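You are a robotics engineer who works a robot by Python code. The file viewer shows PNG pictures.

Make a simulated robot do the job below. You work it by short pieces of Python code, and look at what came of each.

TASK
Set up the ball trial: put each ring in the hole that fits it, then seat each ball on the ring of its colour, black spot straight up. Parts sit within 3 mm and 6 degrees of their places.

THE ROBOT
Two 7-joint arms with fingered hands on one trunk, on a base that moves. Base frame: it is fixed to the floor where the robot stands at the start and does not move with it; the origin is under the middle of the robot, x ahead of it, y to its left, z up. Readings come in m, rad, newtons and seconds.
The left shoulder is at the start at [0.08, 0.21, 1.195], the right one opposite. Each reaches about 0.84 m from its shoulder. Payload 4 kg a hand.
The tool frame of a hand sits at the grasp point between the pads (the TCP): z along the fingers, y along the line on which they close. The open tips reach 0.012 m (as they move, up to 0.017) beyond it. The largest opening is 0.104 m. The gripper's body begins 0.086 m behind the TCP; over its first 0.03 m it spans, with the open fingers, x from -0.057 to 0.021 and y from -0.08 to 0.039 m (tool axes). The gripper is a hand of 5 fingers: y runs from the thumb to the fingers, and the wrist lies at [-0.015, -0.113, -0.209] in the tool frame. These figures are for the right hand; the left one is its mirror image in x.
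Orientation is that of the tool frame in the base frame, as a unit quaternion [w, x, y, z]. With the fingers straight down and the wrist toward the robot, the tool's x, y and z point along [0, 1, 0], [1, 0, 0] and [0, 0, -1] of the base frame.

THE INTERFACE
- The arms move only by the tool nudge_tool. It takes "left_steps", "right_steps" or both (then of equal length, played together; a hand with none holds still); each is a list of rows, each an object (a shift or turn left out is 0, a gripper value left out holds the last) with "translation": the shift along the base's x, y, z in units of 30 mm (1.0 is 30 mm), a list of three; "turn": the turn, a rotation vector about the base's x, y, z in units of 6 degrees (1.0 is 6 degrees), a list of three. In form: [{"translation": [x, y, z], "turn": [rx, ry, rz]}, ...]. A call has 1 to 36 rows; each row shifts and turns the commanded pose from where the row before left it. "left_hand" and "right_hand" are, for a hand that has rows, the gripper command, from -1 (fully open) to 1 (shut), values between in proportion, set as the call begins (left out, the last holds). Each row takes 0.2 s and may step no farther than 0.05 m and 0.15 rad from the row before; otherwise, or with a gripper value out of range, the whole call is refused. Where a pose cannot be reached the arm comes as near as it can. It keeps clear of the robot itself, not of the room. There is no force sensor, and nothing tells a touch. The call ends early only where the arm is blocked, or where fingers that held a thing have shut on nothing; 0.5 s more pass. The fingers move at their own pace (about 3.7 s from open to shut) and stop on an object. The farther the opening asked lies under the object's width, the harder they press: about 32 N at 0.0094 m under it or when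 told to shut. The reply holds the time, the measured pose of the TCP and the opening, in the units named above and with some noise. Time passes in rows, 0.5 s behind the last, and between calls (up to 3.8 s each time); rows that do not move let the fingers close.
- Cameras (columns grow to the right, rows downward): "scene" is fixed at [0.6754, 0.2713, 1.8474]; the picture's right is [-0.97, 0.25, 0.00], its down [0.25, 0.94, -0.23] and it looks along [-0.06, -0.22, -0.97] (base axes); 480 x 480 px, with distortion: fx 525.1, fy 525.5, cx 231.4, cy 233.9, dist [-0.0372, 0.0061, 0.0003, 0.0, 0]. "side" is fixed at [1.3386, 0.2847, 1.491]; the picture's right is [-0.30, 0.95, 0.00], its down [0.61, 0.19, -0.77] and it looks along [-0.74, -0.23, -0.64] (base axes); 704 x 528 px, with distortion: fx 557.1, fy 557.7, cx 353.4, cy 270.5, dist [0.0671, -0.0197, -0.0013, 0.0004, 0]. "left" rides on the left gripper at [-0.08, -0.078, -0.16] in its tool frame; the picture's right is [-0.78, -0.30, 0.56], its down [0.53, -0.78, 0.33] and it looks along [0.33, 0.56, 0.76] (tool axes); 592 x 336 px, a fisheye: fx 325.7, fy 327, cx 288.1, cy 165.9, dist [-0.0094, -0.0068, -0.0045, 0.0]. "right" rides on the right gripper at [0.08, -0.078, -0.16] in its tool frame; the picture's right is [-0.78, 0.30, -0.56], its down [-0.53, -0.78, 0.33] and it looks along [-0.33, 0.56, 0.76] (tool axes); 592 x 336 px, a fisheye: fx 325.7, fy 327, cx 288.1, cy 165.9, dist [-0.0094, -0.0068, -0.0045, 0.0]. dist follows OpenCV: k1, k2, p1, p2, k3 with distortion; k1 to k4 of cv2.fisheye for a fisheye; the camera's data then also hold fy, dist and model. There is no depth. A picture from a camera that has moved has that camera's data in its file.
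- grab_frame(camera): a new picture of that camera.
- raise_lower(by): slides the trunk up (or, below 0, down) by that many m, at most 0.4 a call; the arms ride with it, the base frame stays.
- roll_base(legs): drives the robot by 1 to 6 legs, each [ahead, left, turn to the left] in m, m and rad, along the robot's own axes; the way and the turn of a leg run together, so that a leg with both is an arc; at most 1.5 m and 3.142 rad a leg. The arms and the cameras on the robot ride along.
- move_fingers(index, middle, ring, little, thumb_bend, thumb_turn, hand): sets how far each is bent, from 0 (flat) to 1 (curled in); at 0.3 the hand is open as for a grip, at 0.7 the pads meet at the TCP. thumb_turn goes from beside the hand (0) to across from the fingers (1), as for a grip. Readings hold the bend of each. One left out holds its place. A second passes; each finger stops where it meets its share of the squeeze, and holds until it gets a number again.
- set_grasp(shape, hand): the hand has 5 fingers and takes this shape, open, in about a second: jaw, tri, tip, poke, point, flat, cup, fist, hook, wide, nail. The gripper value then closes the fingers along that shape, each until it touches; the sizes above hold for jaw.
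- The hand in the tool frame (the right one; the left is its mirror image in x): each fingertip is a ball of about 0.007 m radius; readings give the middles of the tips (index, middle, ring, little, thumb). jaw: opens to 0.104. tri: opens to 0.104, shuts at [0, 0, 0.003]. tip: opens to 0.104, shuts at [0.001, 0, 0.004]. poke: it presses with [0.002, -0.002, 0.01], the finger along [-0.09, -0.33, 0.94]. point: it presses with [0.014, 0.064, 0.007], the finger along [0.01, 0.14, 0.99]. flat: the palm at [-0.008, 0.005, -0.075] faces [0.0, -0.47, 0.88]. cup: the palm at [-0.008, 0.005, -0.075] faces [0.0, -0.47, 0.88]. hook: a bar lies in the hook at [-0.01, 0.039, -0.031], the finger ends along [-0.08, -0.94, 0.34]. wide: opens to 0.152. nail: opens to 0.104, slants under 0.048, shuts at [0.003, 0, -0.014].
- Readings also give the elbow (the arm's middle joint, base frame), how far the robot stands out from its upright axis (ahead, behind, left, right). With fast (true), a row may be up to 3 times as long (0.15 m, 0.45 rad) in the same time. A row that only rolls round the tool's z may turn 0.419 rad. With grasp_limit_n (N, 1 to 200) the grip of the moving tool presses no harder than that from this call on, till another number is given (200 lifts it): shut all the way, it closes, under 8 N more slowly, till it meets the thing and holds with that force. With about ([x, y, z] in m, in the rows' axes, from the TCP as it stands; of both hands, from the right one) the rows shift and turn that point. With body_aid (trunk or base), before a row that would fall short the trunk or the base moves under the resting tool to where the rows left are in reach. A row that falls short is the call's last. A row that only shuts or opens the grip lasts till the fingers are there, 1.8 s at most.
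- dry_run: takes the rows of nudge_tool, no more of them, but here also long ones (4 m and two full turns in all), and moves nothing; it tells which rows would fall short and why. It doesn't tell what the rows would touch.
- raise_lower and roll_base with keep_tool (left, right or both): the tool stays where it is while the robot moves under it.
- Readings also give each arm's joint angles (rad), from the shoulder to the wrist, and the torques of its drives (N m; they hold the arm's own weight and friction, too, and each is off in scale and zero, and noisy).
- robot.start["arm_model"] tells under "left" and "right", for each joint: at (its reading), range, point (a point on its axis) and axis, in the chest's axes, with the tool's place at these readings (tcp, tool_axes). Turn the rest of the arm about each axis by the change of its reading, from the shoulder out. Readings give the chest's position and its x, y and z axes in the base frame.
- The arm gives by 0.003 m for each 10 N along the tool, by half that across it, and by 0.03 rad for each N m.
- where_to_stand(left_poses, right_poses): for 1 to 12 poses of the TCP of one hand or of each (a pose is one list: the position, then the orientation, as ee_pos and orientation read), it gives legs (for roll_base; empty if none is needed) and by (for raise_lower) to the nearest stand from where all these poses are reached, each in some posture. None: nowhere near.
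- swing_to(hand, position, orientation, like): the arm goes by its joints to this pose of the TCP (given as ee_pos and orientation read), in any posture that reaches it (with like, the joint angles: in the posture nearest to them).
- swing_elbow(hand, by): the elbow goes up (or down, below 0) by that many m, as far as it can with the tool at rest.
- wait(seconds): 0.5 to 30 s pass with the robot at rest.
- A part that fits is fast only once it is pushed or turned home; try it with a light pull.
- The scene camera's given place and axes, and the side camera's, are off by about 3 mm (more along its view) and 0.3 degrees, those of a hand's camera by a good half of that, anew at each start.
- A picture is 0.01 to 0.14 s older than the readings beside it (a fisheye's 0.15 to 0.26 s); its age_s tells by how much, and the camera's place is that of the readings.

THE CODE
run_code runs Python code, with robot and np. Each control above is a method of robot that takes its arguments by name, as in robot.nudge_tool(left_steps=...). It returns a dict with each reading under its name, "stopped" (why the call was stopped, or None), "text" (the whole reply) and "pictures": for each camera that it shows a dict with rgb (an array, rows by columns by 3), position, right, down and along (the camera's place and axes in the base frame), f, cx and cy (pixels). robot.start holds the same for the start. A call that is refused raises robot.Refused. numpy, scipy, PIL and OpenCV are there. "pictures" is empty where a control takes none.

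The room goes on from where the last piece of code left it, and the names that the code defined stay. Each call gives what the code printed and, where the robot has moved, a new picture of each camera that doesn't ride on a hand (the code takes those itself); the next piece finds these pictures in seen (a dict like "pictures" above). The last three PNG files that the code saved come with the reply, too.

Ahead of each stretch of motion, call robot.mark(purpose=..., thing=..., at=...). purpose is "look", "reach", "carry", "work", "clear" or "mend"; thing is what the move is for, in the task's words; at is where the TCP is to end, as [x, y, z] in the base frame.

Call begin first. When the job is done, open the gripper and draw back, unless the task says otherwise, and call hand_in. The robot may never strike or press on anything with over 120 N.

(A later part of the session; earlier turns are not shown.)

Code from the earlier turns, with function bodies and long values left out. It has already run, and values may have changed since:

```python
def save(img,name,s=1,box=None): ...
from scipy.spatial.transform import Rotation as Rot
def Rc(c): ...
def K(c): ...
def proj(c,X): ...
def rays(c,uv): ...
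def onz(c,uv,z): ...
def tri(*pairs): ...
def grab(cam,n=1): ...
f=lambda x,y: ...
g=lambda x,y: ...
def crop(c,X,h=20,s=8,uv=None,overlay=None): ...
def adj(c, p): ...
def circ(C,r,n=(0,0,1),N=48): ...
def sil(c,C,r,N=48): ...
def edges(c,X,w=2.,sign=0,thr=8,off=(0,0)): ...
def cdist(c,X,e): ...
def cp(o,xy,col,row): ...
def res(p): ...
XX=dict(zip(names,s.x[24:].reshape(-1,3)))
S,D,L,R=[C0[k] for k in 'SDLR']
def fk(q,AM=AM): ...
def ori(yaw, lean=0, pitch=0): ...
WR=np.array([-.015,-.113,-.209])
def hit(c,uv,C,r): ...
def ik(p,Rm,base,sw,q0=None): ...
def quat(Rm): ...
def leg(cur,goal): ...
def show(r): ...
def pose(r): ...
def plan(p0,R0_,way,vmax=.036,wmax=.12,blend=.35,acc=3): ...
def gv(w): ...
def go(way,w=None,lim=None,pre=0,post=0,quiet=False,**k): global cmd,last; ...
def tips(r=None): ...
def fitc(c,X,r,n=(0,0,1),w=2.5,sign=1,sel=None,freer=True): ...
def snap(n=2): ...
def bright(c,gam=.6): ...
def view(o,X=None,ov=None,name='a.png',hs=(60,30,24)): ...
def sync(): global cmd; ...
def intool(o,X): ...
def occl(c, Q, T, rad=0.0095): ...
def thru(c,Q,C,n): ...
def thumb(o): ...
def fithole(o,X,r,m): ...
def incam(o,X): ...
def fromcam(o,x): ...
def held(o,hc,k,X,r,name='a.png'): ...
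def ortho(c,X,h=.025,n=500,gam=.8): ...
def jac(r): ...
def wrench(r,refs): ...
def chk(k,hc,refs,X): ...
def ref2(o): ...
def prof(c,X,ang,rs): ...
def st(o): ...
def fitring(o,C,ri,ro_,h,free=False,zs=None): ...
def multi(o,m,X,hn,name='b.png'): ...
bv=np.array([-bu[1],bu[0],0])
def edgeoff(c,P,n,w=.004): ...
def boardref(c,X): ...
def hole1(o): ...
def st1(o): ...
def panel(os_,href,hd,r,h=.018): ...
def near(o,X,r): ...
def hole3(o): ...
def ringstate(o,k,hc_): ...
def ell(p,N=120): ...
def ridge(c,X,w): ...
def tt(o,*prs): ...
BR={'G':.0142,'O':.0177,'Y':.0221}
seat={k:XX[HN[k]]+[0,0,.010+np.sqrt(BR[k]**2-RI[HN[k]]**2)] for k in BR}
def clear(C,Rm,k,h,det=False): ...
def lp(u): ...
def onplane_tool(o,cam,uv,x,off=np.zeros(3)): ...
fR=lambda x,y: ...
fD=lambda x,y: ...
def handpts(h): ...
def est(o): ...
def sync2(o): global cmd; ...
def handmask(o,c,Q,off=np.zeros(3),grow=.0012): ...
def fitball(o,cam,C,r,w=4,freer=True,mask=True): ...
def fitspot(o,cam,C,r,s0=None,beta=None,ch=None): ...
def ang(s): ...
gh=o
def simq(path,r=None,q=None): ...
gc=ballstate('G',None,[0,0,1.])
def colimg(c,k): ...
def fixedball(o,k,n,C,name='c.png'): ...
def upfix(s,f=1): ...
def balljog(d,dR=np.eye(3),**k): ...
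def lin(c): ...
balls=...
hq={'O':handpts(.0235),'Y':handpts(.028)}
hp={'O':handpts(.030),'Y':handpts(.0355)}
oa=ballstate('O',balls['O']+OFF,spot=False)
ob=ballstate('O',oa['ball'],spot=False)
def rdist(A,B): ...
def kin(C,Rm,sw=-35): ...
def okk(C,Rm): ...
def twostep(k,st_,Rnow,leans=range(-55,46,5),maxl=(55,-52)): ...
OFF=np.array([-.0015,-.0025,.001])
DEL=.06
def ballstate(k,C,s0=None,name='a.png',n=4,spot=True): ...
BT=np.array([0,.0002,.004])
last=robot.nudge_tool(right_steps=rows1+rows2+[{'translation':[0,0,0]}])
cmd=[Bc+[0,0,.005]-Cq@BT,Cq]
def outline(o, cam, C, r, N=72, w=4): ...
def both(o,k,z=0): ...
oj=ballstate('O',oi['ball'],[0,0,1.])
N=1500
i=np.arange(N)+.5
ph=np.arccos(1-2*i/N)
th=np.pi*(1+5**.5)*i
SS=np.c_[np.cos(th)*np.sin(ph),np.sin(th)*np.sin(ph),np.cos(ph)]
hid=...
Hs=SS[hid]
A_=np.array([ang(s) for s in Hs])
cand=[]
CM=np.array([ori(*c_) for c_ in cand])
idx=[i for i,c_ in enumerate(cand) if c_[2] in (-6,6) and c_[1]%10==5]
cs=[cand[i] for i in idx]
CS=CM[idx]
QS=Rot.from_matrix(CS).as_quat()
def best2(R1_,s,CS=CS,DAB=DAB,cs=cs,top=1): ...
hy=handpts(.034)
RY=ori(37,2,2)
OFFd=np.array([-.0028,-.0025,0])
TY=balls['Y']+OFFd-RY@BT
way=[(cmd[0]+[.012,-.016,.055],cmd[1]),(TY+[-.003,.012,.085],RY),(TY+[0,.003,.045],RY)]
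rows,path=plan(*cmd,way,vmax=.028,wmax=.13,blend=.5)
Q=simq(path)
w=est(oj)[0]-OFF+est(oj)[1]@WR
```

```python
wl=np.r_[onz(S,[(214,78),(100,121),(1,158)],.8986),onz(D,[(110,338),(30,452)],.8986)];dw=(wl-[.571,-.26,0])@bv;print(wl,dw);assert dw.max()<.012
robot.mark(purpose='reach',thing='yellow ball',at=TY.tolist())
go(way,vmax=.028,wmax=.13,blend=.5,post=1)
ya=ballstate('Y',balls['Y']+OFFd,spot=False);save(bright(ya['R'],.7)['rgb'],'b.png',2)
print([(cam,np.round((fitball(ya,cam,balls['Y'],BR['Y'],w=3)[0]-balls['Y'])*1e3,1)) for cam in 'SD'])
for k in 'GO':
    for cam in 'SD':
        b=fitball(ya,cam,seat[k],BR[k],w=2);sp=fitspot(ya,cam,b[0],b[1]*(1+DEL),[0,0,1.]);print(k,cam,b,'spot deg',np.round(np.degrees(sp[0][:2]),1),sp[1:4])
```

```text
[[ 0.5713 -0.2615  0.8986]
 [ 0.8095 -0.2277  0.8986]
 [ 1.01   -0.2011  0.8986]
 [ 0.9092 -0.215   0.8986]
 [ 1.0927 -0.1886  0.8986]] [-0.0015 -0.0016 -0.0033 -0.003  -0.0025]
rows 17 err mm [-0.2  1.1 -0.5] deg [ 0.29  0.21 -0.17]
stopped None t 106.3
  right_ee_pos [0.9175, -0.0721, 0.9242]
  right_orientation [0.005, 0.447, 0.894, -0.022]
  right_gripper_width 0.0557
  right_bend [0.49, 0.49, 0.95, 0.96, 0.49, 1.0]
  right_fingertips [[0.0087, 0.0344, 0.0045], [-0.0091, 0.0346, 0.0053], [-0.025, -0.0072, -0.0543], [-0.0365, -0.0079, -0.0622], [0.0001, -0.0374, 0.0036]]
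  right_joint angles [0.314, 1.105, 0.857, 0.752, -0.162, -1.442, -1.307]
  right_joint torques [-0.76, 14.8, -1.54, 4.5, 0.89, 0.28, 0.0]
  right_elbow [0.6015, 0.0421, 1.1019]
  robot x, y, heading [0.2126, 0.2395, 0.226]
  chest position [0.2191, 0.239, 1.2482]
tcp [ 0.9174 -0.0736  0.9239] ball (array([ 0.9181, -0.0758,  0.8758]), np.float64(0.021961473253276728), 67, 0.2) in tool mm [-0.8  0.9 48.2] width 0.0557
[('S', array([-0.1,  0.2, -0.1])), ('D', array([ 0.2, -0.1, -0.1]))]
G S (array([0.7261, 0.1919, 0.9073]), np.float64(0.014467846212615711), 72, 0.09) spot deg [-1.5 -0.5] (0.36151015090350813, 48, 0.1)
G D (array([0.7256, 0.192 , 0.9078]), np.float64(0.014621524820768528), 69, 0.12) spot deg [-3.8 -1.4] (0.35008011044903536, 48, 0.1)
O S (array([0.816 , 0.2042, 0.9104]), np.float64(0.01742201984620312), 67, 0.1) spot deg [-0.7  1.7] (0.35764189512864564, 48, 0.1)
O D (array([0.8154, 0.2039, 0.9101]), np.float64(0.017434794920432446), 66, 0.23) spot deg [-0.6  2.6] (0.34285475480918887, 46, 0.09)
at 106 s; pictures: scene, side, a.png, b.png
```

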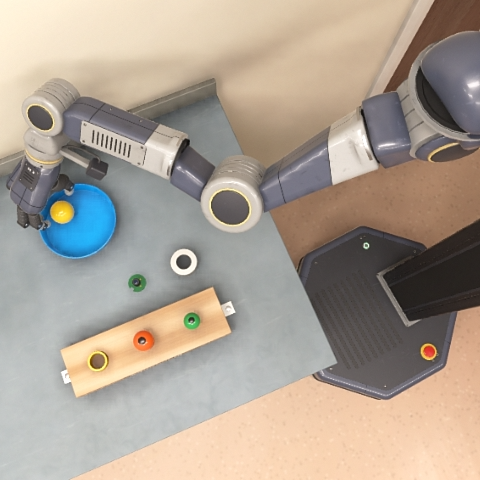

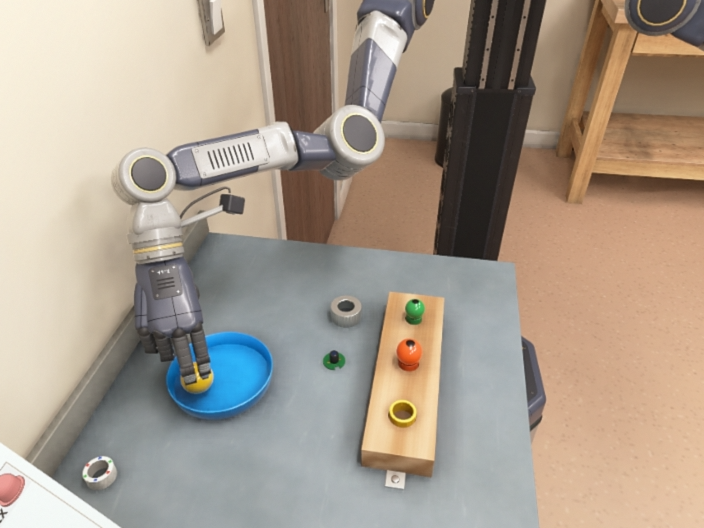

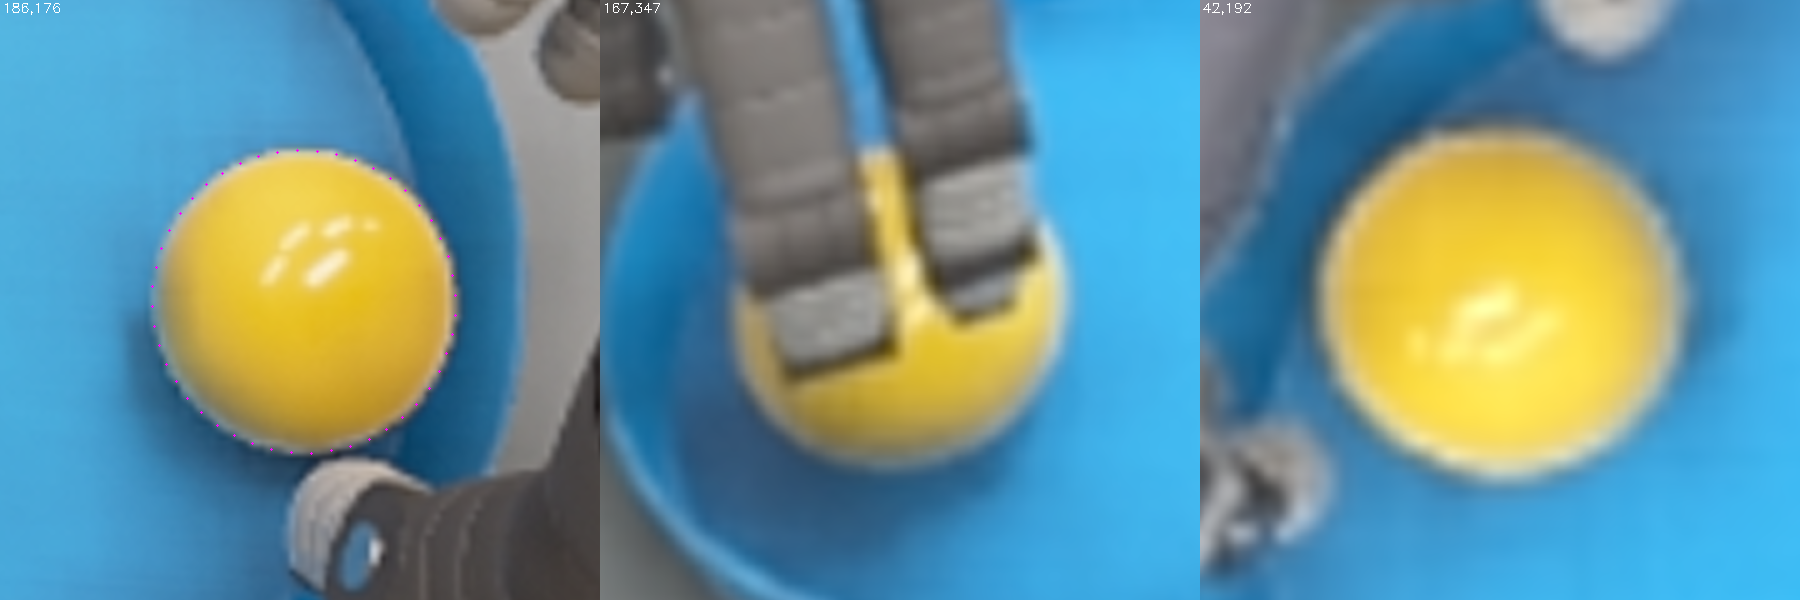

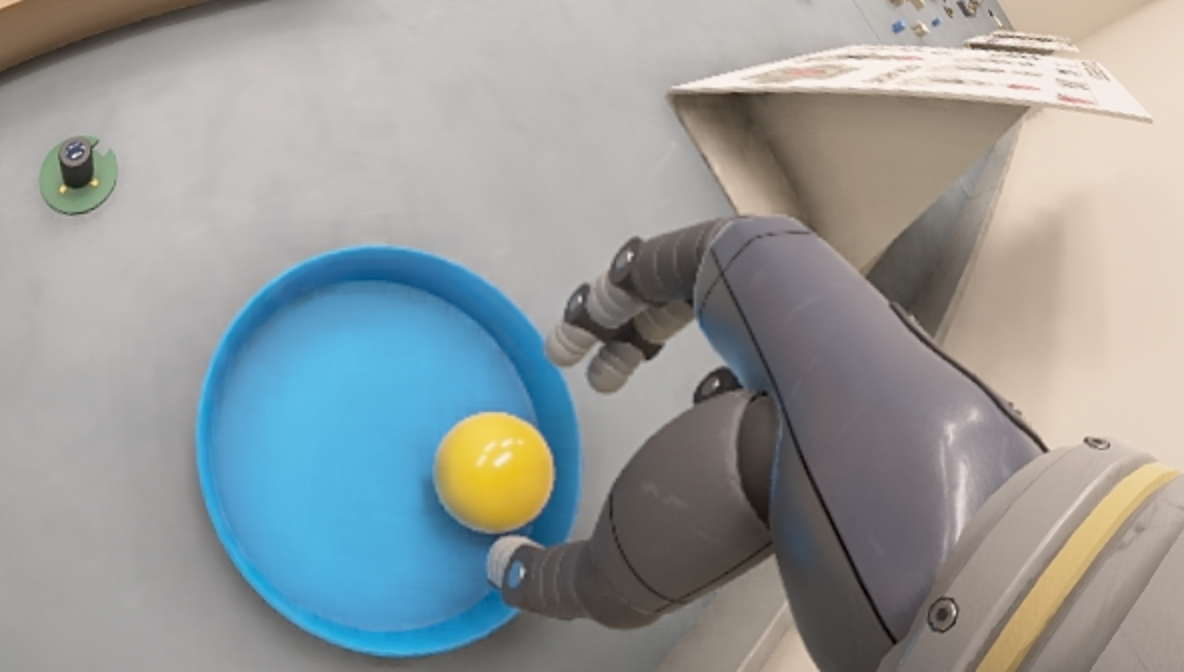

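```python
sync2(ya);BT=np.array([0,0,.004]);TY=ya['ball']-RY@BT
go([(TY,RY)],vmax=.013,acc=2,post=1,quiet=True)
yb=ballstate('Y',ya['ball'],spot=False);e=est(yb)[1].T@(yb['ball']-est(yb)[0])-BT;print(wrench(last,[ya['r']]))
if np.abs(e).max()<.0022:
    go([],w=0,lim=8,post=1,quiet=True);yc=ballstate('Y',yb['ball'],spot=False,name='b.png')
```

```text
rows 7 err mm [-0.2  0.6 -0.4] deg [-0.43  0.06 -0.16]
tcp [ 0.9181 -0.0759  0.8796] ball (array([ 0.9185, -0.0762,  0.8761]), np.float64(0.0219905845165814), 61, 0.11) in tool mm [-0.4  0.2  3.5] width 0.0557
[ 0.0712 -0.0269  0.5435  0.0012  0.0261 -0.0086]
rows 1 err mm [-0.2  0.4 -0.4] deg [-0.38 -0.1  -0.26]
tcp [ 0.9184 -0.076   0.8798] ball (array([ 0.9185, -0.0765,  0.8762]), np.float64(0.02198205722782978), 46, 0.17) in tool mm [-0.3  0.   3.6] width 0.0372
at 109 s; pictures: scene, side, a.png, b.png
```

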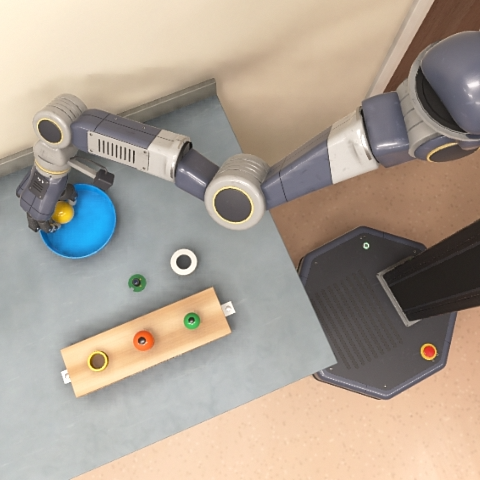

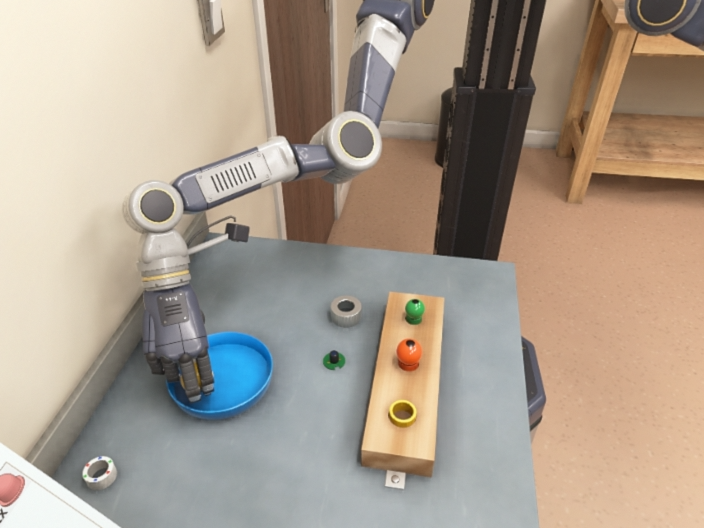

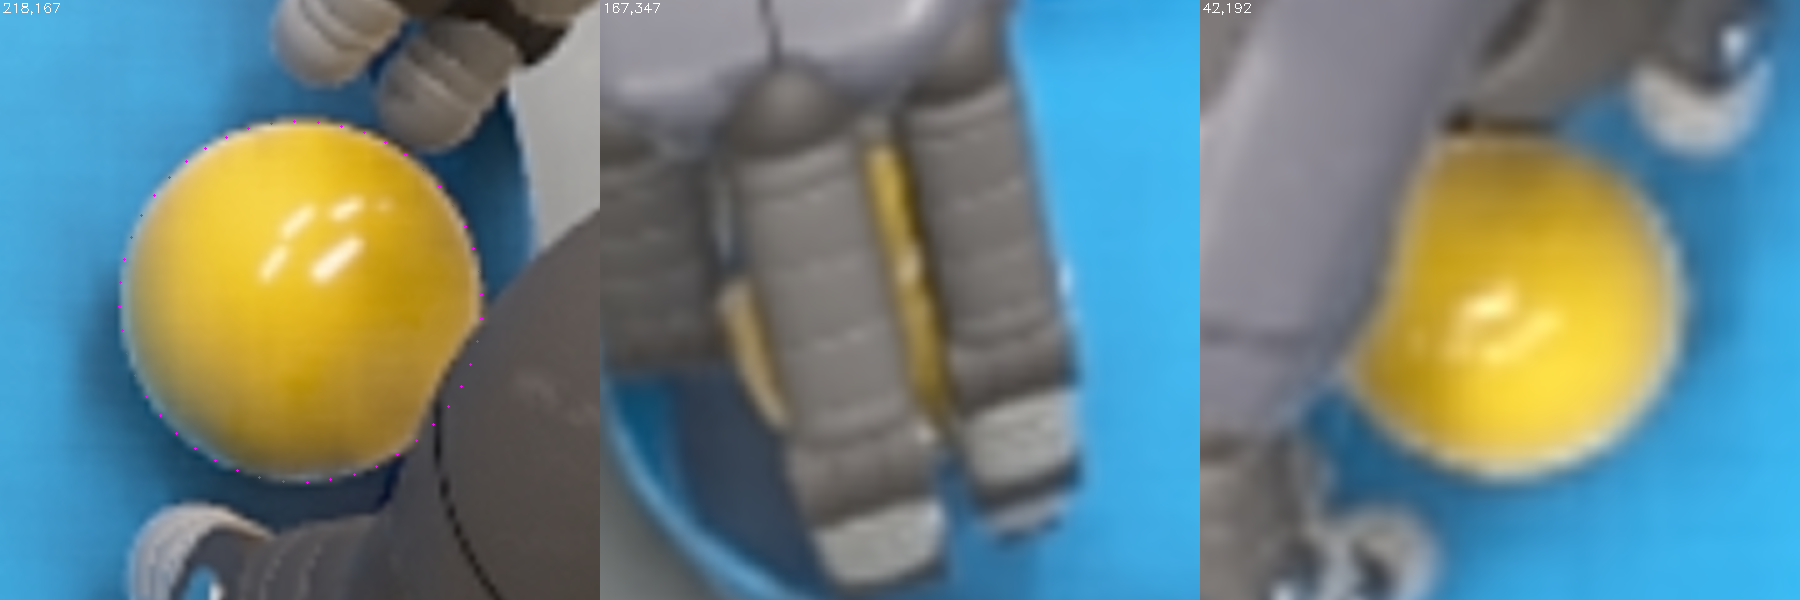

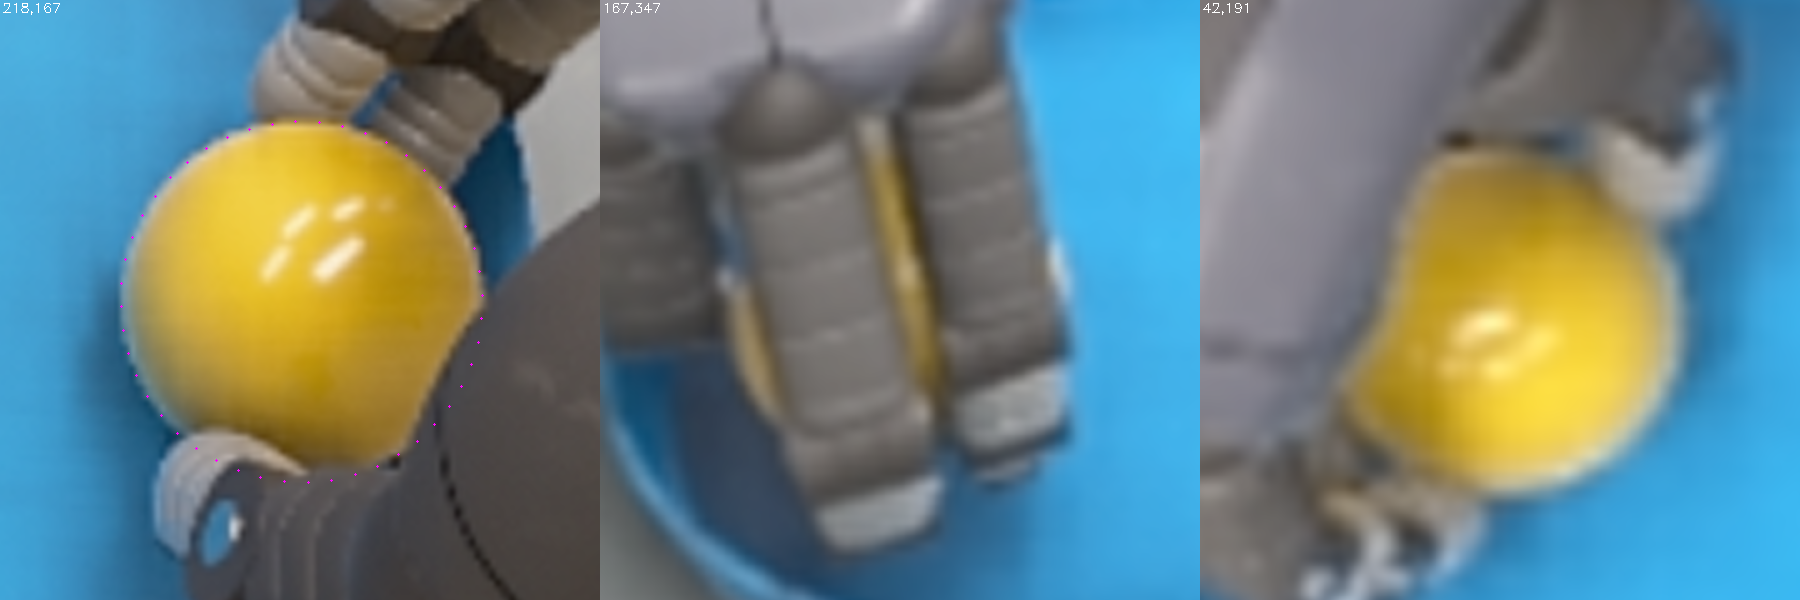

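```python
sync2(yc);RY=cmd[1]
def sv(t,a): t,a=np.radians([t,a]);return np.array([np.sin(t)*np.cos(a),np.sin(t)*np.sin(a),np.cos(t)])
for t_,a_ in ((95,-70),(115,-85),(115,-40),(135,-60),(135,-20),(135,-95),(155,-60),(170,-60),(165,60)): print(t_,a_,best2(RY,sv(t_,a_),top=2))
Cm=seat['Y']+[0,-.04,.05]
for pk in [(40,45,0),(55,45,0),(70,45,0),(85,45,0),(85,55,0),(70,55,0),(100,50,0)]:
    M=ori(*pk);n=(M@RY.T@Hs.T).T;vis=np.zeros(len(Hs),bool)
    for c in (S,D): v=c['position']-Cm;v/=np.linalg.norm(v);vis|=n@v>.1
    print(pk,vis.mean().round(2),np.round(kin(Cm,M),2))
```

```text
95 -70 [(169, (30, 65, 6), (20, -25, -6), 8, 1), (170, (20, 65, 6), (10, -25, -6), 8, 1)]
115 -85 [(219, (30, 55, 6), (10, -55, -6), 11, 4), (219, (30, 65, 6), (10, -45, -6), 12, 4)]
115 -40 [(212, (20, 65, -6), (20, -45, 6), 6, -5), (213, (20, 65, -6), (30, -35, 6), 17, 2)]
135 -60 [(252, (20, 65, 6), (20, -55, -6), 17, 0), (254, (20, 65, -6), (20, -55, -6), 18, 3)]
135 -20 [(297, (0, 45, -6), (20, -55, -6), 39, -5), (297, (10, 55, -6), (30, -35, 6), 49, -4)]
135 -95 [(274, (30, 65, 6), (10, -55, -6), 24, 5), (274, (20, 65, 6), (0, -55, -6), 24, 5)]
155 -60 [(312, (20, 65, 6), (20, -55, -6), 37, 1), (314, (20, 65, -6), (20, -55, -6), 38, 1)]
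170 -60 [(357, (20, 65, 6), (20, -55, -6), 52, 3), (358, (20, 65, -6), (20, -55, -6), 52, -1)]
165 60 [(999, (-70, -25, -6), (-70, -25, -6), -172, -16), (999, (-70, -25, -6), (-70, -25, 6), -169, -26)]
(40, 45, 0) 0.47 [0.44 0.93]
(55, 45, 0) 0.57 [0.42 1.02]
(70, 45, 0) 0.64 [0.42 1.2 ]
(85, 45, 0) 0.68 [0.43 1.41]
(85, 55, 0) 0.78 [0.42 1.26]
(70, 55, 0) 0.76 [0.41 1.01]
(100, 50, 0) 0.73 [0.45 1.56]
at 109 s; pictures: none, as the robot has not moved
```

```python
M=ori(45,55,0);Cm=seat['Y']+OFF+[0,-.012,.05]
robot.mark(purpose='carry',thing='yellow ball',at=(seat['Y']+OFF).tolist())
way=[(cmd[0]+[-.004,.008,.075],ori(37,6,2)),(Cm-M@BT,M)]
rows,path=plan(*cmd,way,vmax=.026,wmax=.13,blend=.5);print([clear(p+Rm@BT-OFF,Rm,'Y',hq['Y'],True)[0] for p,Rm in path],np.round(simq(path)[-1],2))
t=robot.dry_run(right_steps=rows)['text'];print(t[:40]);assert t.startswith('every')
assert min(clear(p+Rm@BT-OFF,Rm,'Y',hq['Y']) for p,Rm in path[3:])>20
go(way,vmax=.026,wmax=.13,blend=.5,post=1)
yd=ballstate('Y',None,spot=False)
```

```text
[(10.9, 'rim', 3), (19.0, 'rim', 3), (36.0, 'rim', 3), (48.7, 'wall', 19), (68.1, 'rim', 0), (68.8, 'rim', 0), (68.0, 'rim', 0), (73.3, 'rim', 0), (73.5, 'rim', 6), (79.5, 'rim', 6), (80.5, 'board', 0), (67.7, 'board', 0), (61.6, 'board', 0), (53.6, 'h3', 0), (52.7, 'h3', 0), (53.2, 'h3', 0), (53.4, 'O', 8)] [-0.64  0.6   0.59  1.38 -0.7  -0.84 -0.78  0.43  0.17  0.99]
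every row is in reach
right fingertips a
rows 18 err mm [-1.1  1.3  0.2] deg [0.24 0.05 0.31]
stopped None t 114.0
  right_ee_pos [0.8993, 0.2065, 0.9675]
  right_orientation [0.426, 0.338, 0.821, -0.174]
  right_gripper_width 0.0372
  right_bend [0.56, 0.55, 1.0, 1.0, 0.55, 1.0]
  right_fingertips [[0.0086, 0.025, 0.0041], [-0.0092, 0.0258, 0.0041], [-0.025, -0.0054, -0.0653], [-0.0369, -0.0059, -0.071], [0.0002, -0.0271, 0.0034]]
  right_joint angles [-0.66, 0.588, 0.613, 1.401, -0.679, -0.831, -0.805]
  right_joint torques [-0.67, 10.7, -1.85, 6.42, -0.16, 1.16, -0.04]
  right_elbow [0.4271, 0.1761, 0.9935]
  robot x, y, heading [0.2126, 0.2395, 0.226]
  chest position [0.2177, 0.2401, 1.2499]
tcp [0.8996 0.2065 0.9673] ball (array([0.9019, 0.2038, 0.9659]), np.float64(0.02232316359597986), 37, 0.18) in tool mm [-0.8 -0.3  3.7] width 0.0372
at 114 s; pictures: scene, side, a.png
```

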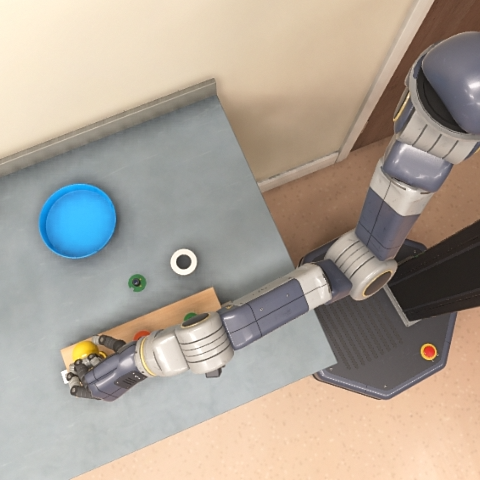

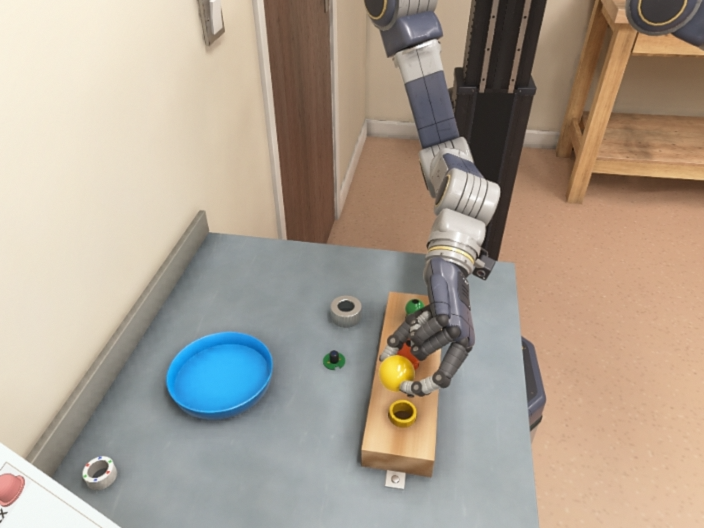

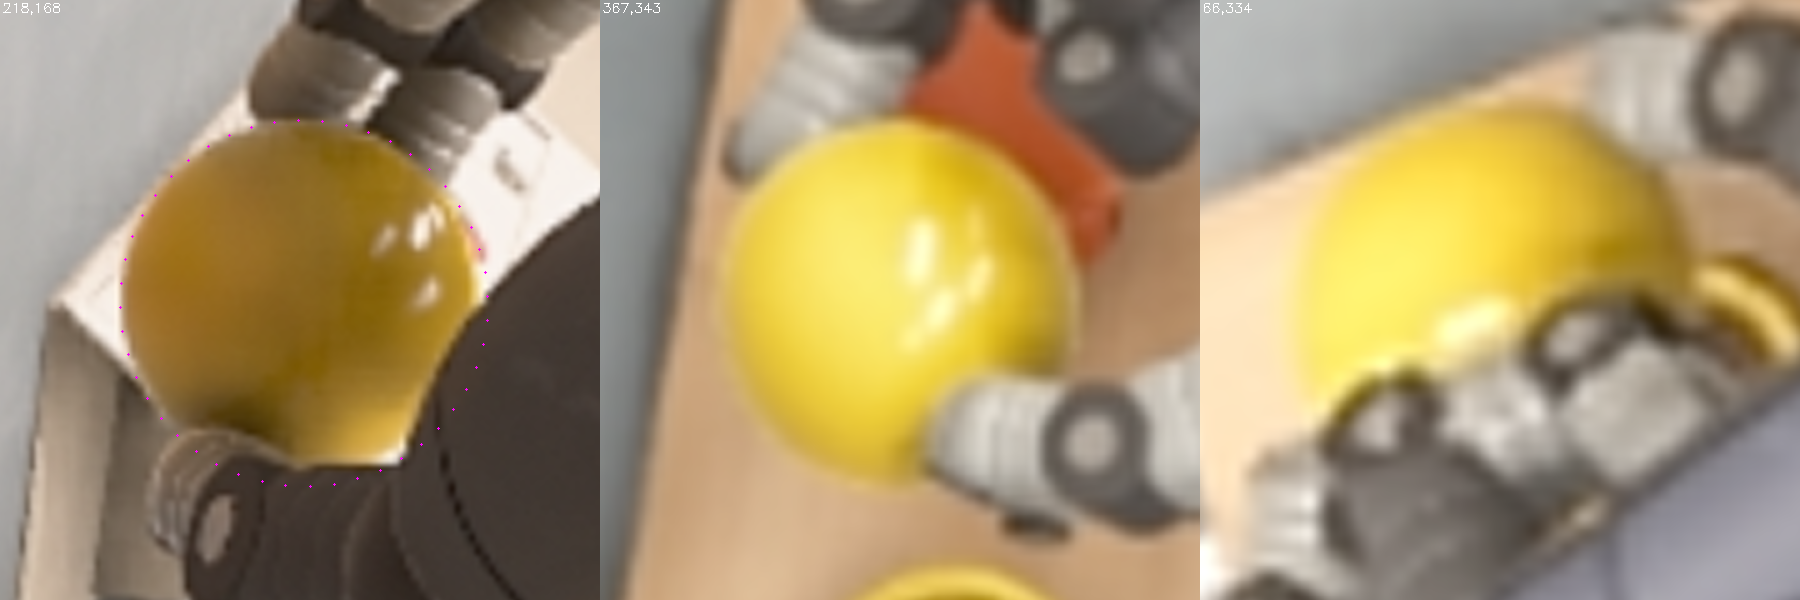

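```python
sync2(yd);Cw=yd['ball']-OFF
N=6000;i=np.arange(N)+.5;ph=np.arccos(1-2*i/N);th=np.pi*(1+5**.5)*i;SS=np.c_[np.cos(th)*np.sin(ph),np.sin(th)*np.sin(ph),np.cos(ph)]
hid=np.ones(N,bool)
for c,t_ in ((S,-.08),(D,-.12),(R,-.05),(gh['R'],-.05),(oa['R'],-.05),(ya['R'],-.1)):
    v=c['position']-XX['Y'];v/=np.linalg.norm(v);hid&=SS@v<t_
Ht=SS[hid]@RY
for c,t_ in ((S,-.05),(D,-.12)):
    v=c['position']-Cw;v/=np.linalg.norm(v);Ht=Ht[Ht@(cmd[1].T@v)<t_]
a=np.degrees(np.arctan2(Ht[:,0],Ht[:,2]));b=np.degrees(np.arcsin(Ht[:,1]));print(len(Ht))
for a0 in range(-70,50,10):
    m=(a>=a0)&(a<a0+10)
    if m.any(): print('toward camera side',a0,m.sum(),'toward fingers',b[m].min().round(),b[m].max().round())
y_=snap(10)
save(np.hstack([crop(y_['D'],Cw,25,12),crop(y_['S'],Cw,20,15)]),'a.png')
save(np.hstack([crop(bright(o['R'],.55),XX['Y']+OFF,38,6) for o in (gh,oa,ob)]),'b.png')
for pk in [(25,65,0),(25,65,8),(60,65,0),(90,55,0),(90,65,0),(110,55,0),(60,80,0),(75,75,5),(45,90,0),(60,90,0)]:
    M=ori(*pk);n=Ht@M.T;vis=np.zeros(len(Ht),bool)
    for c in (S,D): v=c['position']-Cw;v/=np.linalg.norm(v);vis|=n@v>.0
    print(pk,vis.mean().round(2),np.round(kin(Cw,M),2),clear(Cw,M,'Y',hq['Y'],True)[0],clear(seat['Y'],M,'Y',hq['Y'],True)[:2])
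```

```text
152
toward camera side -20 7 toward fingers -27.0 -19.0
toward camera side -10 25 toward fingers -24.0 -1.0
toward camera side 0 40 toward fingers -19.0 13.0
toward camera side 10 50 toward fingers -14.0 26.0
toward camera side 20 30 toward fingers -5.0 29.0
(25, 65, 0) 0.0 [0.51 0.86] (50.3, 'O', 7) [(7.8, 'h3', 0), (12.6, 'board', 0)]
(25, 65, 8) 0.0 [0.51 0.96] (49.8, 'h3', 0) [(4.5, 'h3', 0), (8.7, 'board', 0)]
(60, 65, 0) 0.41 [0.42 0.6 ] (34.3, 'G', 20) [(-0.8, 'board', 20), (-0.3, 'O', 8)]
(90, 55, 0) 0.3 [0.43 1.29] (54.2, 'h3', 0) [(8.5, 'h3', 0), (13.3, 'board', 0)]
(90, 65, 0) 0.64 [0.42 1.15] (51.9, 'O', 17) [(1.8, 'board', 20), (6.8, 'O', 17)]
(110, 55, 0) 0.34 [0.47 1.6 ] (54.3, 'h3', 0) [(8.5, 'h3', 0), (13.3, 'board', 0)]
(60, 80, 0) 0.93 [0.43 0.24] (-1.8, 'board', 20) [(-22.9, 'board', 20), (-15.8, 'table', 20)]
(75, 75, 5) 0.9 [0.41 0.68] (7.9, 'G', 20) [(-26.0, 'board', 20), (-12.9, 'G', 21)]
(45, 90, 0) 0.98 [0.48 0.39] (3.2, 'table', 20) [(-47.7, 'table', 20), (-6.0, 'O', 8)]
(60, 90, 0) 1.0 [0.45 0.05] (-26.0, 'board', 20) [(-47.7, 'table', 20), (-26.0, 'board', 20)]
at 114 s; pictures: a.png, b.png
```

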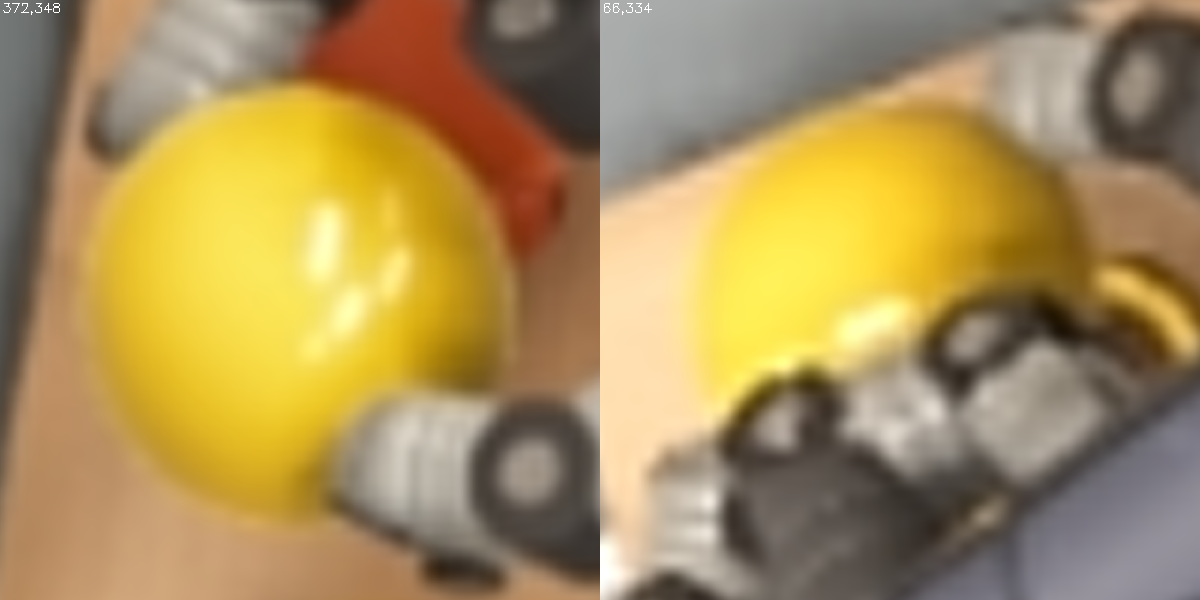

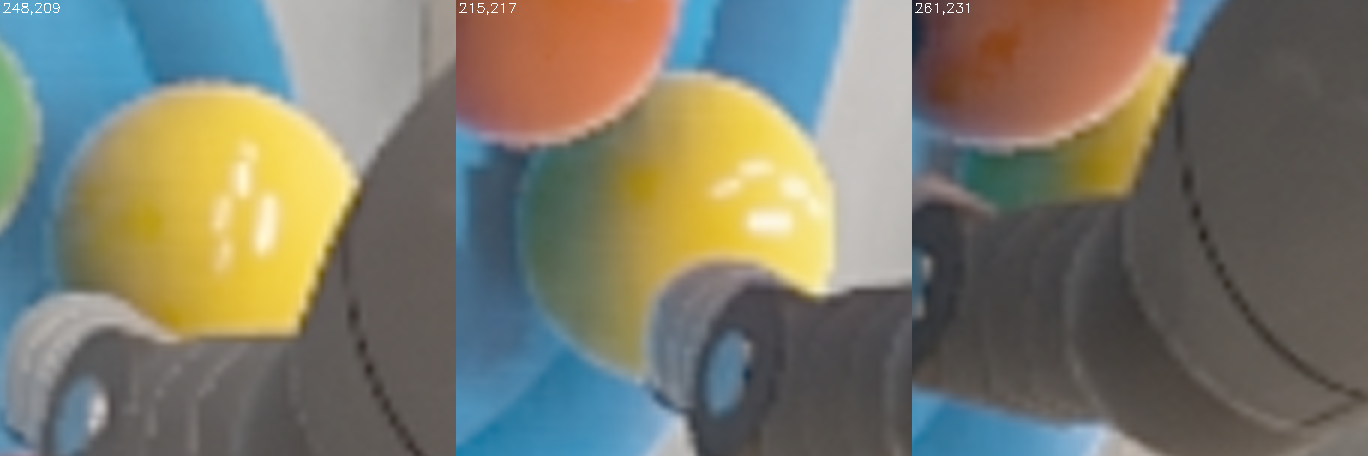

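```python
Cl=np.array([.904,.205,1.012]);res_=[]
for pk in [(50,85,8),(55,82,8),(60,80,8),(65,80,8),(72,80,8),(45,88,10)]:
    M=ori(*pk);v=D['position']-Cl;v/=np.linalg.norm(v);n=Ht@M.T@v
    rows,path=plan(*cmd,[(Cl+OFF-M@BT,M)],wmax=.11,acc=2);Q=simq(path)
    print(pk,np.percentile(n,[5,50,95]).round(2),np.round(Q[-1],2),min(clear(p+Rm@BT-OFF,Rm,'Y',hq['Y'],True)[0] for p,Rm in path))
for pk in [(20,70,0),(20,73,4),(20,76,8),(15,73,4),(25,70,4),(30,68,6),(10,70,0),(20,-60,-4),(20,-63,-4),(10,-62,-4),(0,-62,-4),(-10,-60,-4),(30,-58,-6)]:
    M=ori(*pk);print(pk,np.round(kin(seat['Y'],M),3),clear(seat['Y'],M,'Y',hp['Y'],True)[:3])
```

```text
(50, 85, 8) [0.   0.2  0.35] [-0.68  0.46  0.5   1.4  -1.11 -0.6  -0.76  0.4   0.15  0.97] (37.5, 'G', 20)
(55, 82, 8) [-0.01  0.2   0.36] [-0.64  0.43  0.49  1.47 -0.83 -0.58 -0.99  0.4   0.14  0.97] (36.2, 'G', 20)
(60, 80, 8) [0.   0.21 0.38] [-0.58  0.41  0.46  1.52 -0.57 -0.58 -1.21  0.4   0.13  0.97] (35.3, 'G', 20)
(65, 80, 8) [0.04 0.24 0.43] [-0.51  0.37  0.41  1.56 -0.33 -0.56 -1.41  0.4   0.12  0.96] (31.2, 'G', 20)
(72, 80, 8) [0.08 0.28 0.49] [-0.38  0.34  0.34  1.59  0.02 -0.57 -1.71  0.4   0.1   0.96] (31.8, 'G', 20)
(45, 88, 10) [-0.    0.2   0.35] [-0.68  0.5   0.47  1.32 -1.31 -0.67 -0.62  0.41  0.16  0.98] (41.4, 'board', 20)
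(20, 70, 0) [0.559 0.984] [(12.3, 'board', 0), (13.9, 'h3', 0), (16.9, 'O', 7)]
(20, 73, 4) [0.566 1.021] [(9.6, 'board', 0), (12.2, 'h3', 0), (13.7, 'table', 20)]
(20, 76, 8) [0.572 1.055] [(7.1, 'board', 0), (9.9, 'table', 20), (10.7, 'h3', 0)]
(15, 73, 4) [0.583 1.148] [(9.6, 'board', 0), (12.2, 'h3', 0), (13.7, 'table', 20)]
(25, 70, 4) [0.544 0.892] [(9.8, 'board', 0), (12.3, 'h3', 0), (16.3, 'O', 7)]
(30, 68, 6) [0.526 0.803] [(8.7, 'board', 0), (11.6, 'h3', 0), (15.2, 'O', 8)]
(10, 70, 0) [0.594 1.245] [(12.3, 'board', 0), (13.9, 'h3', 0), (17.7, 'table', 20)]
(20, -60, -4) [0.578 1.376] [(5.3, 'board', 12), (16.0, 'h3', 3), (29.8, 'O', 6)]
(20, -63, -4) [0.584 1.366] [(2.5, 'board', 12), (15.8, 'h3', 3), (29.8, 'O', 6)]
(10, -62, -4) [0.547 1.319] [(6.7, 'board', 12), (15.9, 'h3', 3), (24.2, 'O', 7)]
(0, -62, -4) [0.515 1.203] [(8.6, 'board', 12), (15.9, 'h3', 3), (17.9, 'O', 7)]
(-10, -60, -4) [0.483 1.045] [(10.3, 'board', 12), (13.8, 'O', 7), (16.0, 'h3', 3)]
(30, -58, -6) [0.608 1.307] [(4.4, 'board', 12), (15.3, 'h3', 6), (33.5, 'O', 6)]
at 114 s; pictures: none, as the robot has not moved
```

```python
M=ori(62,82,8);way=[(Cl+OFF-M@BT,M)]
robot.mark(purpose='look',thing='yellow ball',at=way[0][0].tolist())
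t=robot.dry_run(right_steps=plan(*cmd,way,wmax=.11,acc=2)[0])['text'];print(t[:40]);assert t.startswith('every')
go(way,wmax=.11,acc=2,post=1)
ye=ballstate('Y',None,spot=False,n=8)
```

```text
every row is in reach
right fingertips a
rows 9 err mm [ 0.9 -0.5  0.2] deg [-0.28  0.12 -0.32]
stopped None t 115.8
  right_ee_pos [0.8999, 0.2039, 1.0138]
  right_orientation [0.621, 0.138, 0.741, -0.213]
  right_gripper_width 0.0372
  right_bend [0.56, 0.56, 1.0, 1.0, 0.55, 1.0]
  right_fingertips [[0.0086, 0.025, 0.0041], [-0.0092, 0.0258, 0.0041], [-0.025, -0.0054, -0.0653], [-0.0369, -0.0059, -0.071], [0.0002, -0.0271, 0.0034]]
  right_joint angles [-0.552, 0.374, 0.429, 1.543, -0.524, -0.538, -1.251]
  right_joint torques [-1.59, 9.04, -0.51, 6.56, -0.25, 1.3, 0.04]
  right_elbow [0.4017, 0.121, 0.9628]
  robot x, y, heading [0.2127, 0.2395, 0.226]
  chest position [0.2175, 0.2398, 1.2499]
tcp [0.8992 0.2049 1.0135] ball (array([0.9025, 0.2031, 1.0136]), np.float64(0.021945724271173903), 43, 0.15) in tool mm [-0.6 -0.1  3.7] width 0.0372
at 116 s; pictures: scene, side, a.png
```

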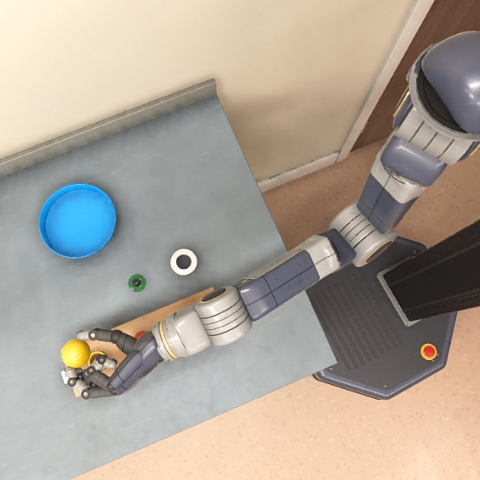

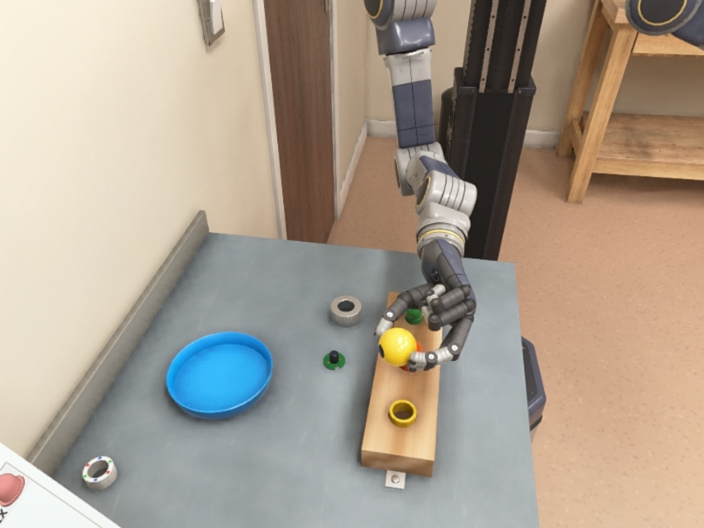

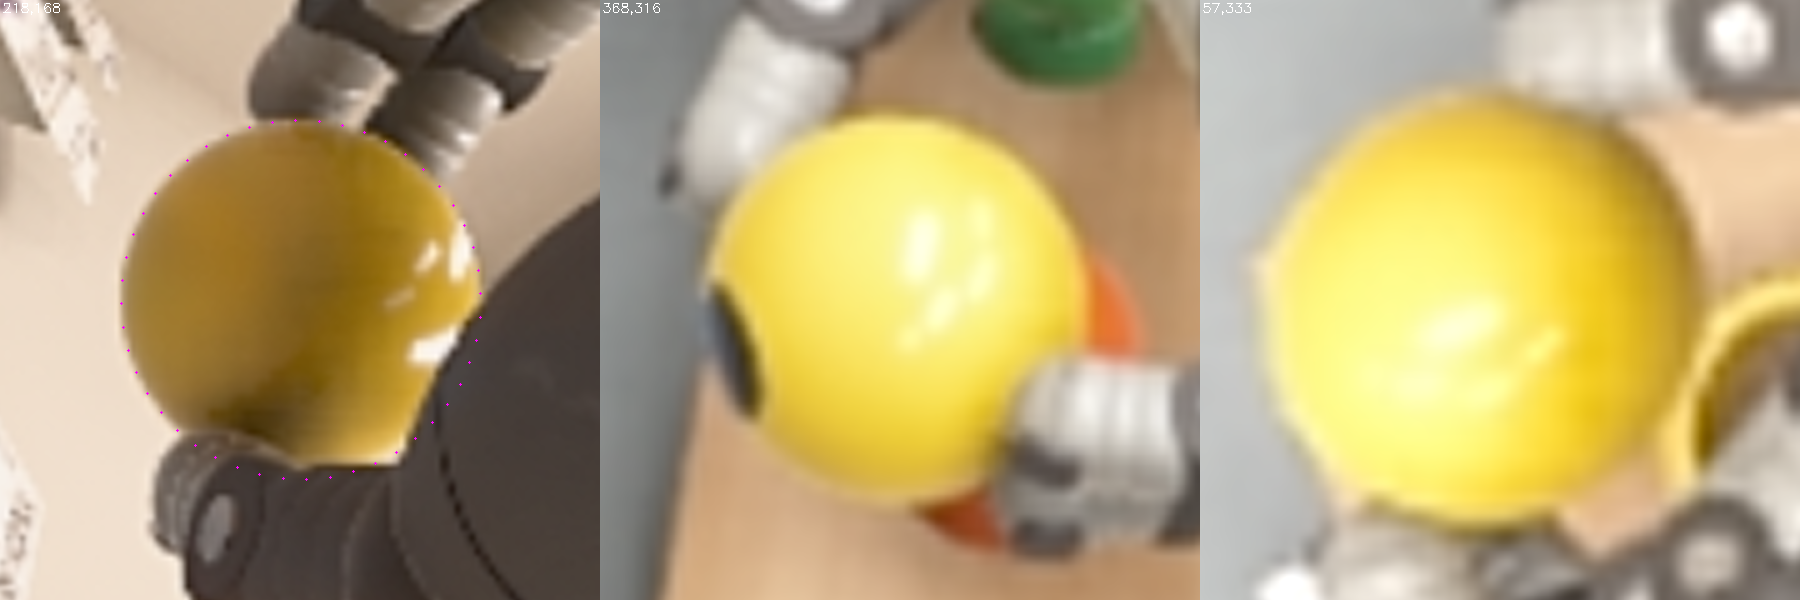

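```python
sync2(ye);b=fitball(ye,'D',ye['ball']-OFF,.022,w=2.5);print(b)
s0=hit(ye['D'],[(368+13.2-.45,316+35-.45)],b[0],b[1]*1.04)[0][0]
for dl in (0,.03,.06):
    sp=fitspot(ye,'D',b[0],b[1]*(1+dl),s0,beta=float(np.arcsin(np.sin(.383)/(1+dl))));u=cmd[1].T@sp[0];print(dl,sp[:4],ang(sp[0]),np.degrees(np.arctan2(u[0],u[2])),np.degrees(np.arcsin(u[1])))
    if dl==.03: sY_t=u;Qs=sp[4]
save(crop(ye['D'],b[0],25,12,overlay=[Qs,sil(D,*b[:2])]),'a.png')
cand=[]
for y_ in range(-50,111,5):
    for l in list(range(-62,-30,3))+list(range(45,77,3)):
        for p_ in (-14,-7,0,7,14):
            M=ori(y_,l,p_);d,a=kin(seat['Y'],M)
            if d<.57 and a<1.88:
                dd=clear(seat['Y'],M,'Y',hp['Y'],True)
                if dd[0][0]>3.5 and clear(seat['Y'],M,'Y',hq['Y'])>2.2 and all(x[0]>13 for x in dd if x[1] in ('O','G','table')): cand.append((y_,l,p_))
CM=np.array([ori(*c_) for c_ in cand]);QS=Rot.from_matrix(CM).as_quat();DAB2=2*np.degrees(np.arccos(np.clip(np.abs(QS@QS.T),0,1)));print(len(cand))
for x in best2(cmd[1],cmd[1]@sY_t,CM,DAB2,cand,top=15): print(x,ang(ori(*x[1])@sY_t))
```

```text
(array([0.9041, 0.2047, 1.0127]), np.float64(0.021803872226046527), 62, 0.2)
0 (array([ 0.5995, -0.8002, -0.0162]), 0.383, 23, 0.1) (90.9, -53.2) -3.1388608958292545 -24.409867767561458
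0.03 (array([ 0.6269, -0.7786,  0.027 ]), 0.37129252338514174, 26, 0.09) (88.5, -51.2) -6.150542097379289 -22.81619327031196
0.06 (array([ 0.6492, -0.7578,  0.0657]), 0.3602964759396205, 27, 0.11) (86.2, -49.4) -8.78323530207957 -21.394578125110638
1110
(309, (30, 72, 7), (5, -62, -14), 36, 1) (98.1, -84.3)
(310, (30, 72, 7), (5, -62, -7), 36, 0) (98.1, -84.3)
(310, (30, 72, 7), (10, -62, -14), 35, 6) (98.1, -84.3)
(311, (30, 72, 7), (10, -62, -7), 36, 5) (98.1, -84.3)
(311, (30, 72, 7), (10, -62, 0), 36, 4) (98.1, -84.3)
(311, (30, 72, 7), (5, -62, 0), 36, -1) (98.1, -84.3)
(311, (30, 72, 7), (0, -62, -14), 37, -3) (98.1, -84.3)
(312, (30, 72, 7), (5, -59, -14), 39, 1) (98.1, -84.3)
(312, (25, 72, 7), (0, -62, -14), 36, 1) (98.1, -89.3)
(312, (30, 72, 7), (5, -62, 7), 36, -2) (98.1, -84.3)
(312, (30, 72, 7), (10, -62, 7), 37, 3) (98.1, -84.3)
(313, (30, 72, 7), (0, -62, -7), 37, -5) (98.1, -84.3)
(313, (30, 72, 7), (5, -59, -7), 39, 0) (98.1, -84.3)
(313, (25, 72, 7), (0, -62, -7), 36, 0) (98.1, -89.3)
(313, (30, 72, 7), (5, -62, 14), 36, -3) (98.1, -84.3)
at 116 s; pictures: a.png
```

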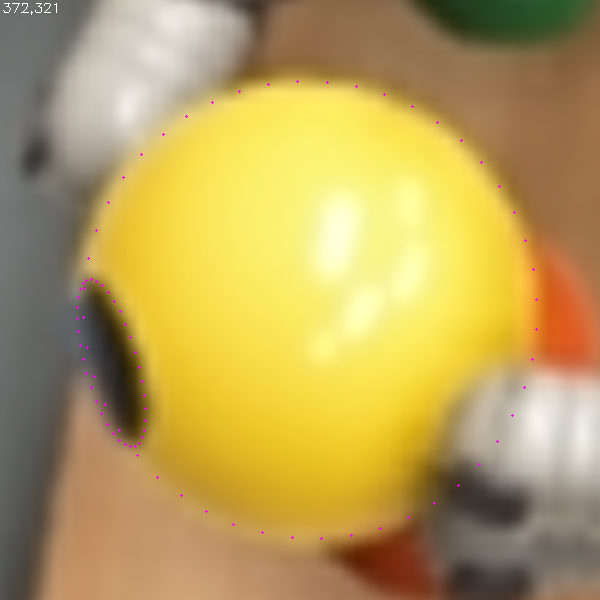

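```python
A=ori(27,70,6);OFF=np.array([-.0018,-.002,.001]);BT=np.array([-.0004,0,.0037]);TP=seat['Y']+OFF-A@BT
robot.mark(purpose='carry',thing='yellow ball',at=TP.tolist())
way=[(TP+[0,0,.055],A),(TP+[0,0,.014],A)]
rows,path=plan(*cmd,way,vmax=.016,wmax=.11,blend=.6,acc=2);print([clear(p+Rm@BT-OFF,Rm,'Y',hq['Y'],True)[:2] for p,Rm in path],np.round(simq(path)[-1],2),clear(seat['Y'],A,'Y',handpts(.037),True))
t=robot.dry_run(right_steps=rows+[{'translation':[0,0,-.5]}])['text'];print(t[:40]);assert t.startswith('every')
assert min(clear(p+Rm@BT-OFF,Rm,'Y',hq['Y']) for p,Rm in path)>12
go(way,vmax=.016,wmax=.11,blend=.6,acc=2,post=1)
yf=ballstate('Y',None,spot=False);rel=fixedball(yf,'Y','h3',yf['ball']-OFF)
p,Rm=est(yf);P,r_,g_=hq['Y'];W=p-OFF+P@Rm.T;sel=[i for i in range(0,len(W),4) if g_[i] in (6,7,8,17)]+[int(np.where(g_==20)[0][0])]
save(np.hstack([crop(bright(yf[c]),seat['Y']+[-.06,.07,.02],85,4,overlay=[sil(yf[c],W[i],r_[i],16) for i in sel]) for c in 'SD']),'b.png')
```

```text
[[(28.3, 'G', 20), (46.3, 'h1', 20)], [(34.7, 'G', 20), (49.4, 'board', 20)], [(47.9, 'G', 20), (51.3, 'board', 20)], [(59.5, 'board', 20), (64.3, 'G', 20)], [(62.9, 'O', 8), (69.9, 'h3', 0)], [(60.2, 'O', 8), (63.3, 'h3', 0)], [(54.6, 'h3', 0), (55.7, 'O', 8)], [(43.4, 'h3', 0), (47.6, 'O', 7)], [(29.6, 'h3', 0), (37.3, 'O', 7)], [(18.8, 'h3', 0), (26.7, 'board', 0)], [(15.3, 'h3', 0), (22.9, 'board', 0)]] [-0.66  0.75  0.53  0.85 -1.53 -0.97 -0.07  0.45  0.21  1.02] [(8.0, 'board', 0), (12.8, 'h3', 0), (15.4, 'O', 7), (26.4, 'table', 20), (391.7, 'wall', 6)]
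every row is in reach
right fingertips a
rows 12 err mm [-0.4 -2.4 -0.8] deg [-0.21 -0.28  0.26]
stopped None t 118.3
  right_ee_pos [0.9005, 0.2163, 0.9291]
  right_orientation [0.469, 0.4, 0.712, -0.335]
  right_gripper_width 0.0372
  right_bend [0.56, 0.56, 1.0, 1.0, 0.55, 1.0]
  right_fingertips [[0.0086, 0.025, 0.0041], [-0.0092, 0.0258, 0.0041], [-0.025, -0.0054, -0.0653], [-0.0369, -0.0059, -0.071], [0.0002, -0.0271, 0.0034]]
  right_joint angles [-0.674, 0.728, 0.532, 0.899, -1.518, -0.967, -0.087]
  right_joint torques [-1.0, 12.01, -1.99, 6.58, -1.08, 0.34, -0.03]
  right_elbow [0.4477, 0.2017, 1.012]
  robot x, y, heading [0.2126, 0.2395, 0.226]
  chest position [0.2178, 0.2404, 1.2496]
tcp [0.9003 0.2167 0.9311] ball (array([0.9014, 0.213 , 0.9319]), np.float64(0.02189817757652521), 38, 0.22) in tool mm [-2.  -0.8  3.3] width 0.0372
S (array([0.9021, 0.2161, 0.9306]), np.float64(0.022396590921894742), 45, 0.26)
D (array([0.9041, 0.2154, 0.9302]), np.float64(0.0221090200077366), 53, 0.15)
ball - seat mm [-1.2915 -1.97   14.2087] [array([-0.1, -0.2]), array([0.2, 0. ])]
at 118 s; pictures: scene, side, a.png, c.png, b.png
```

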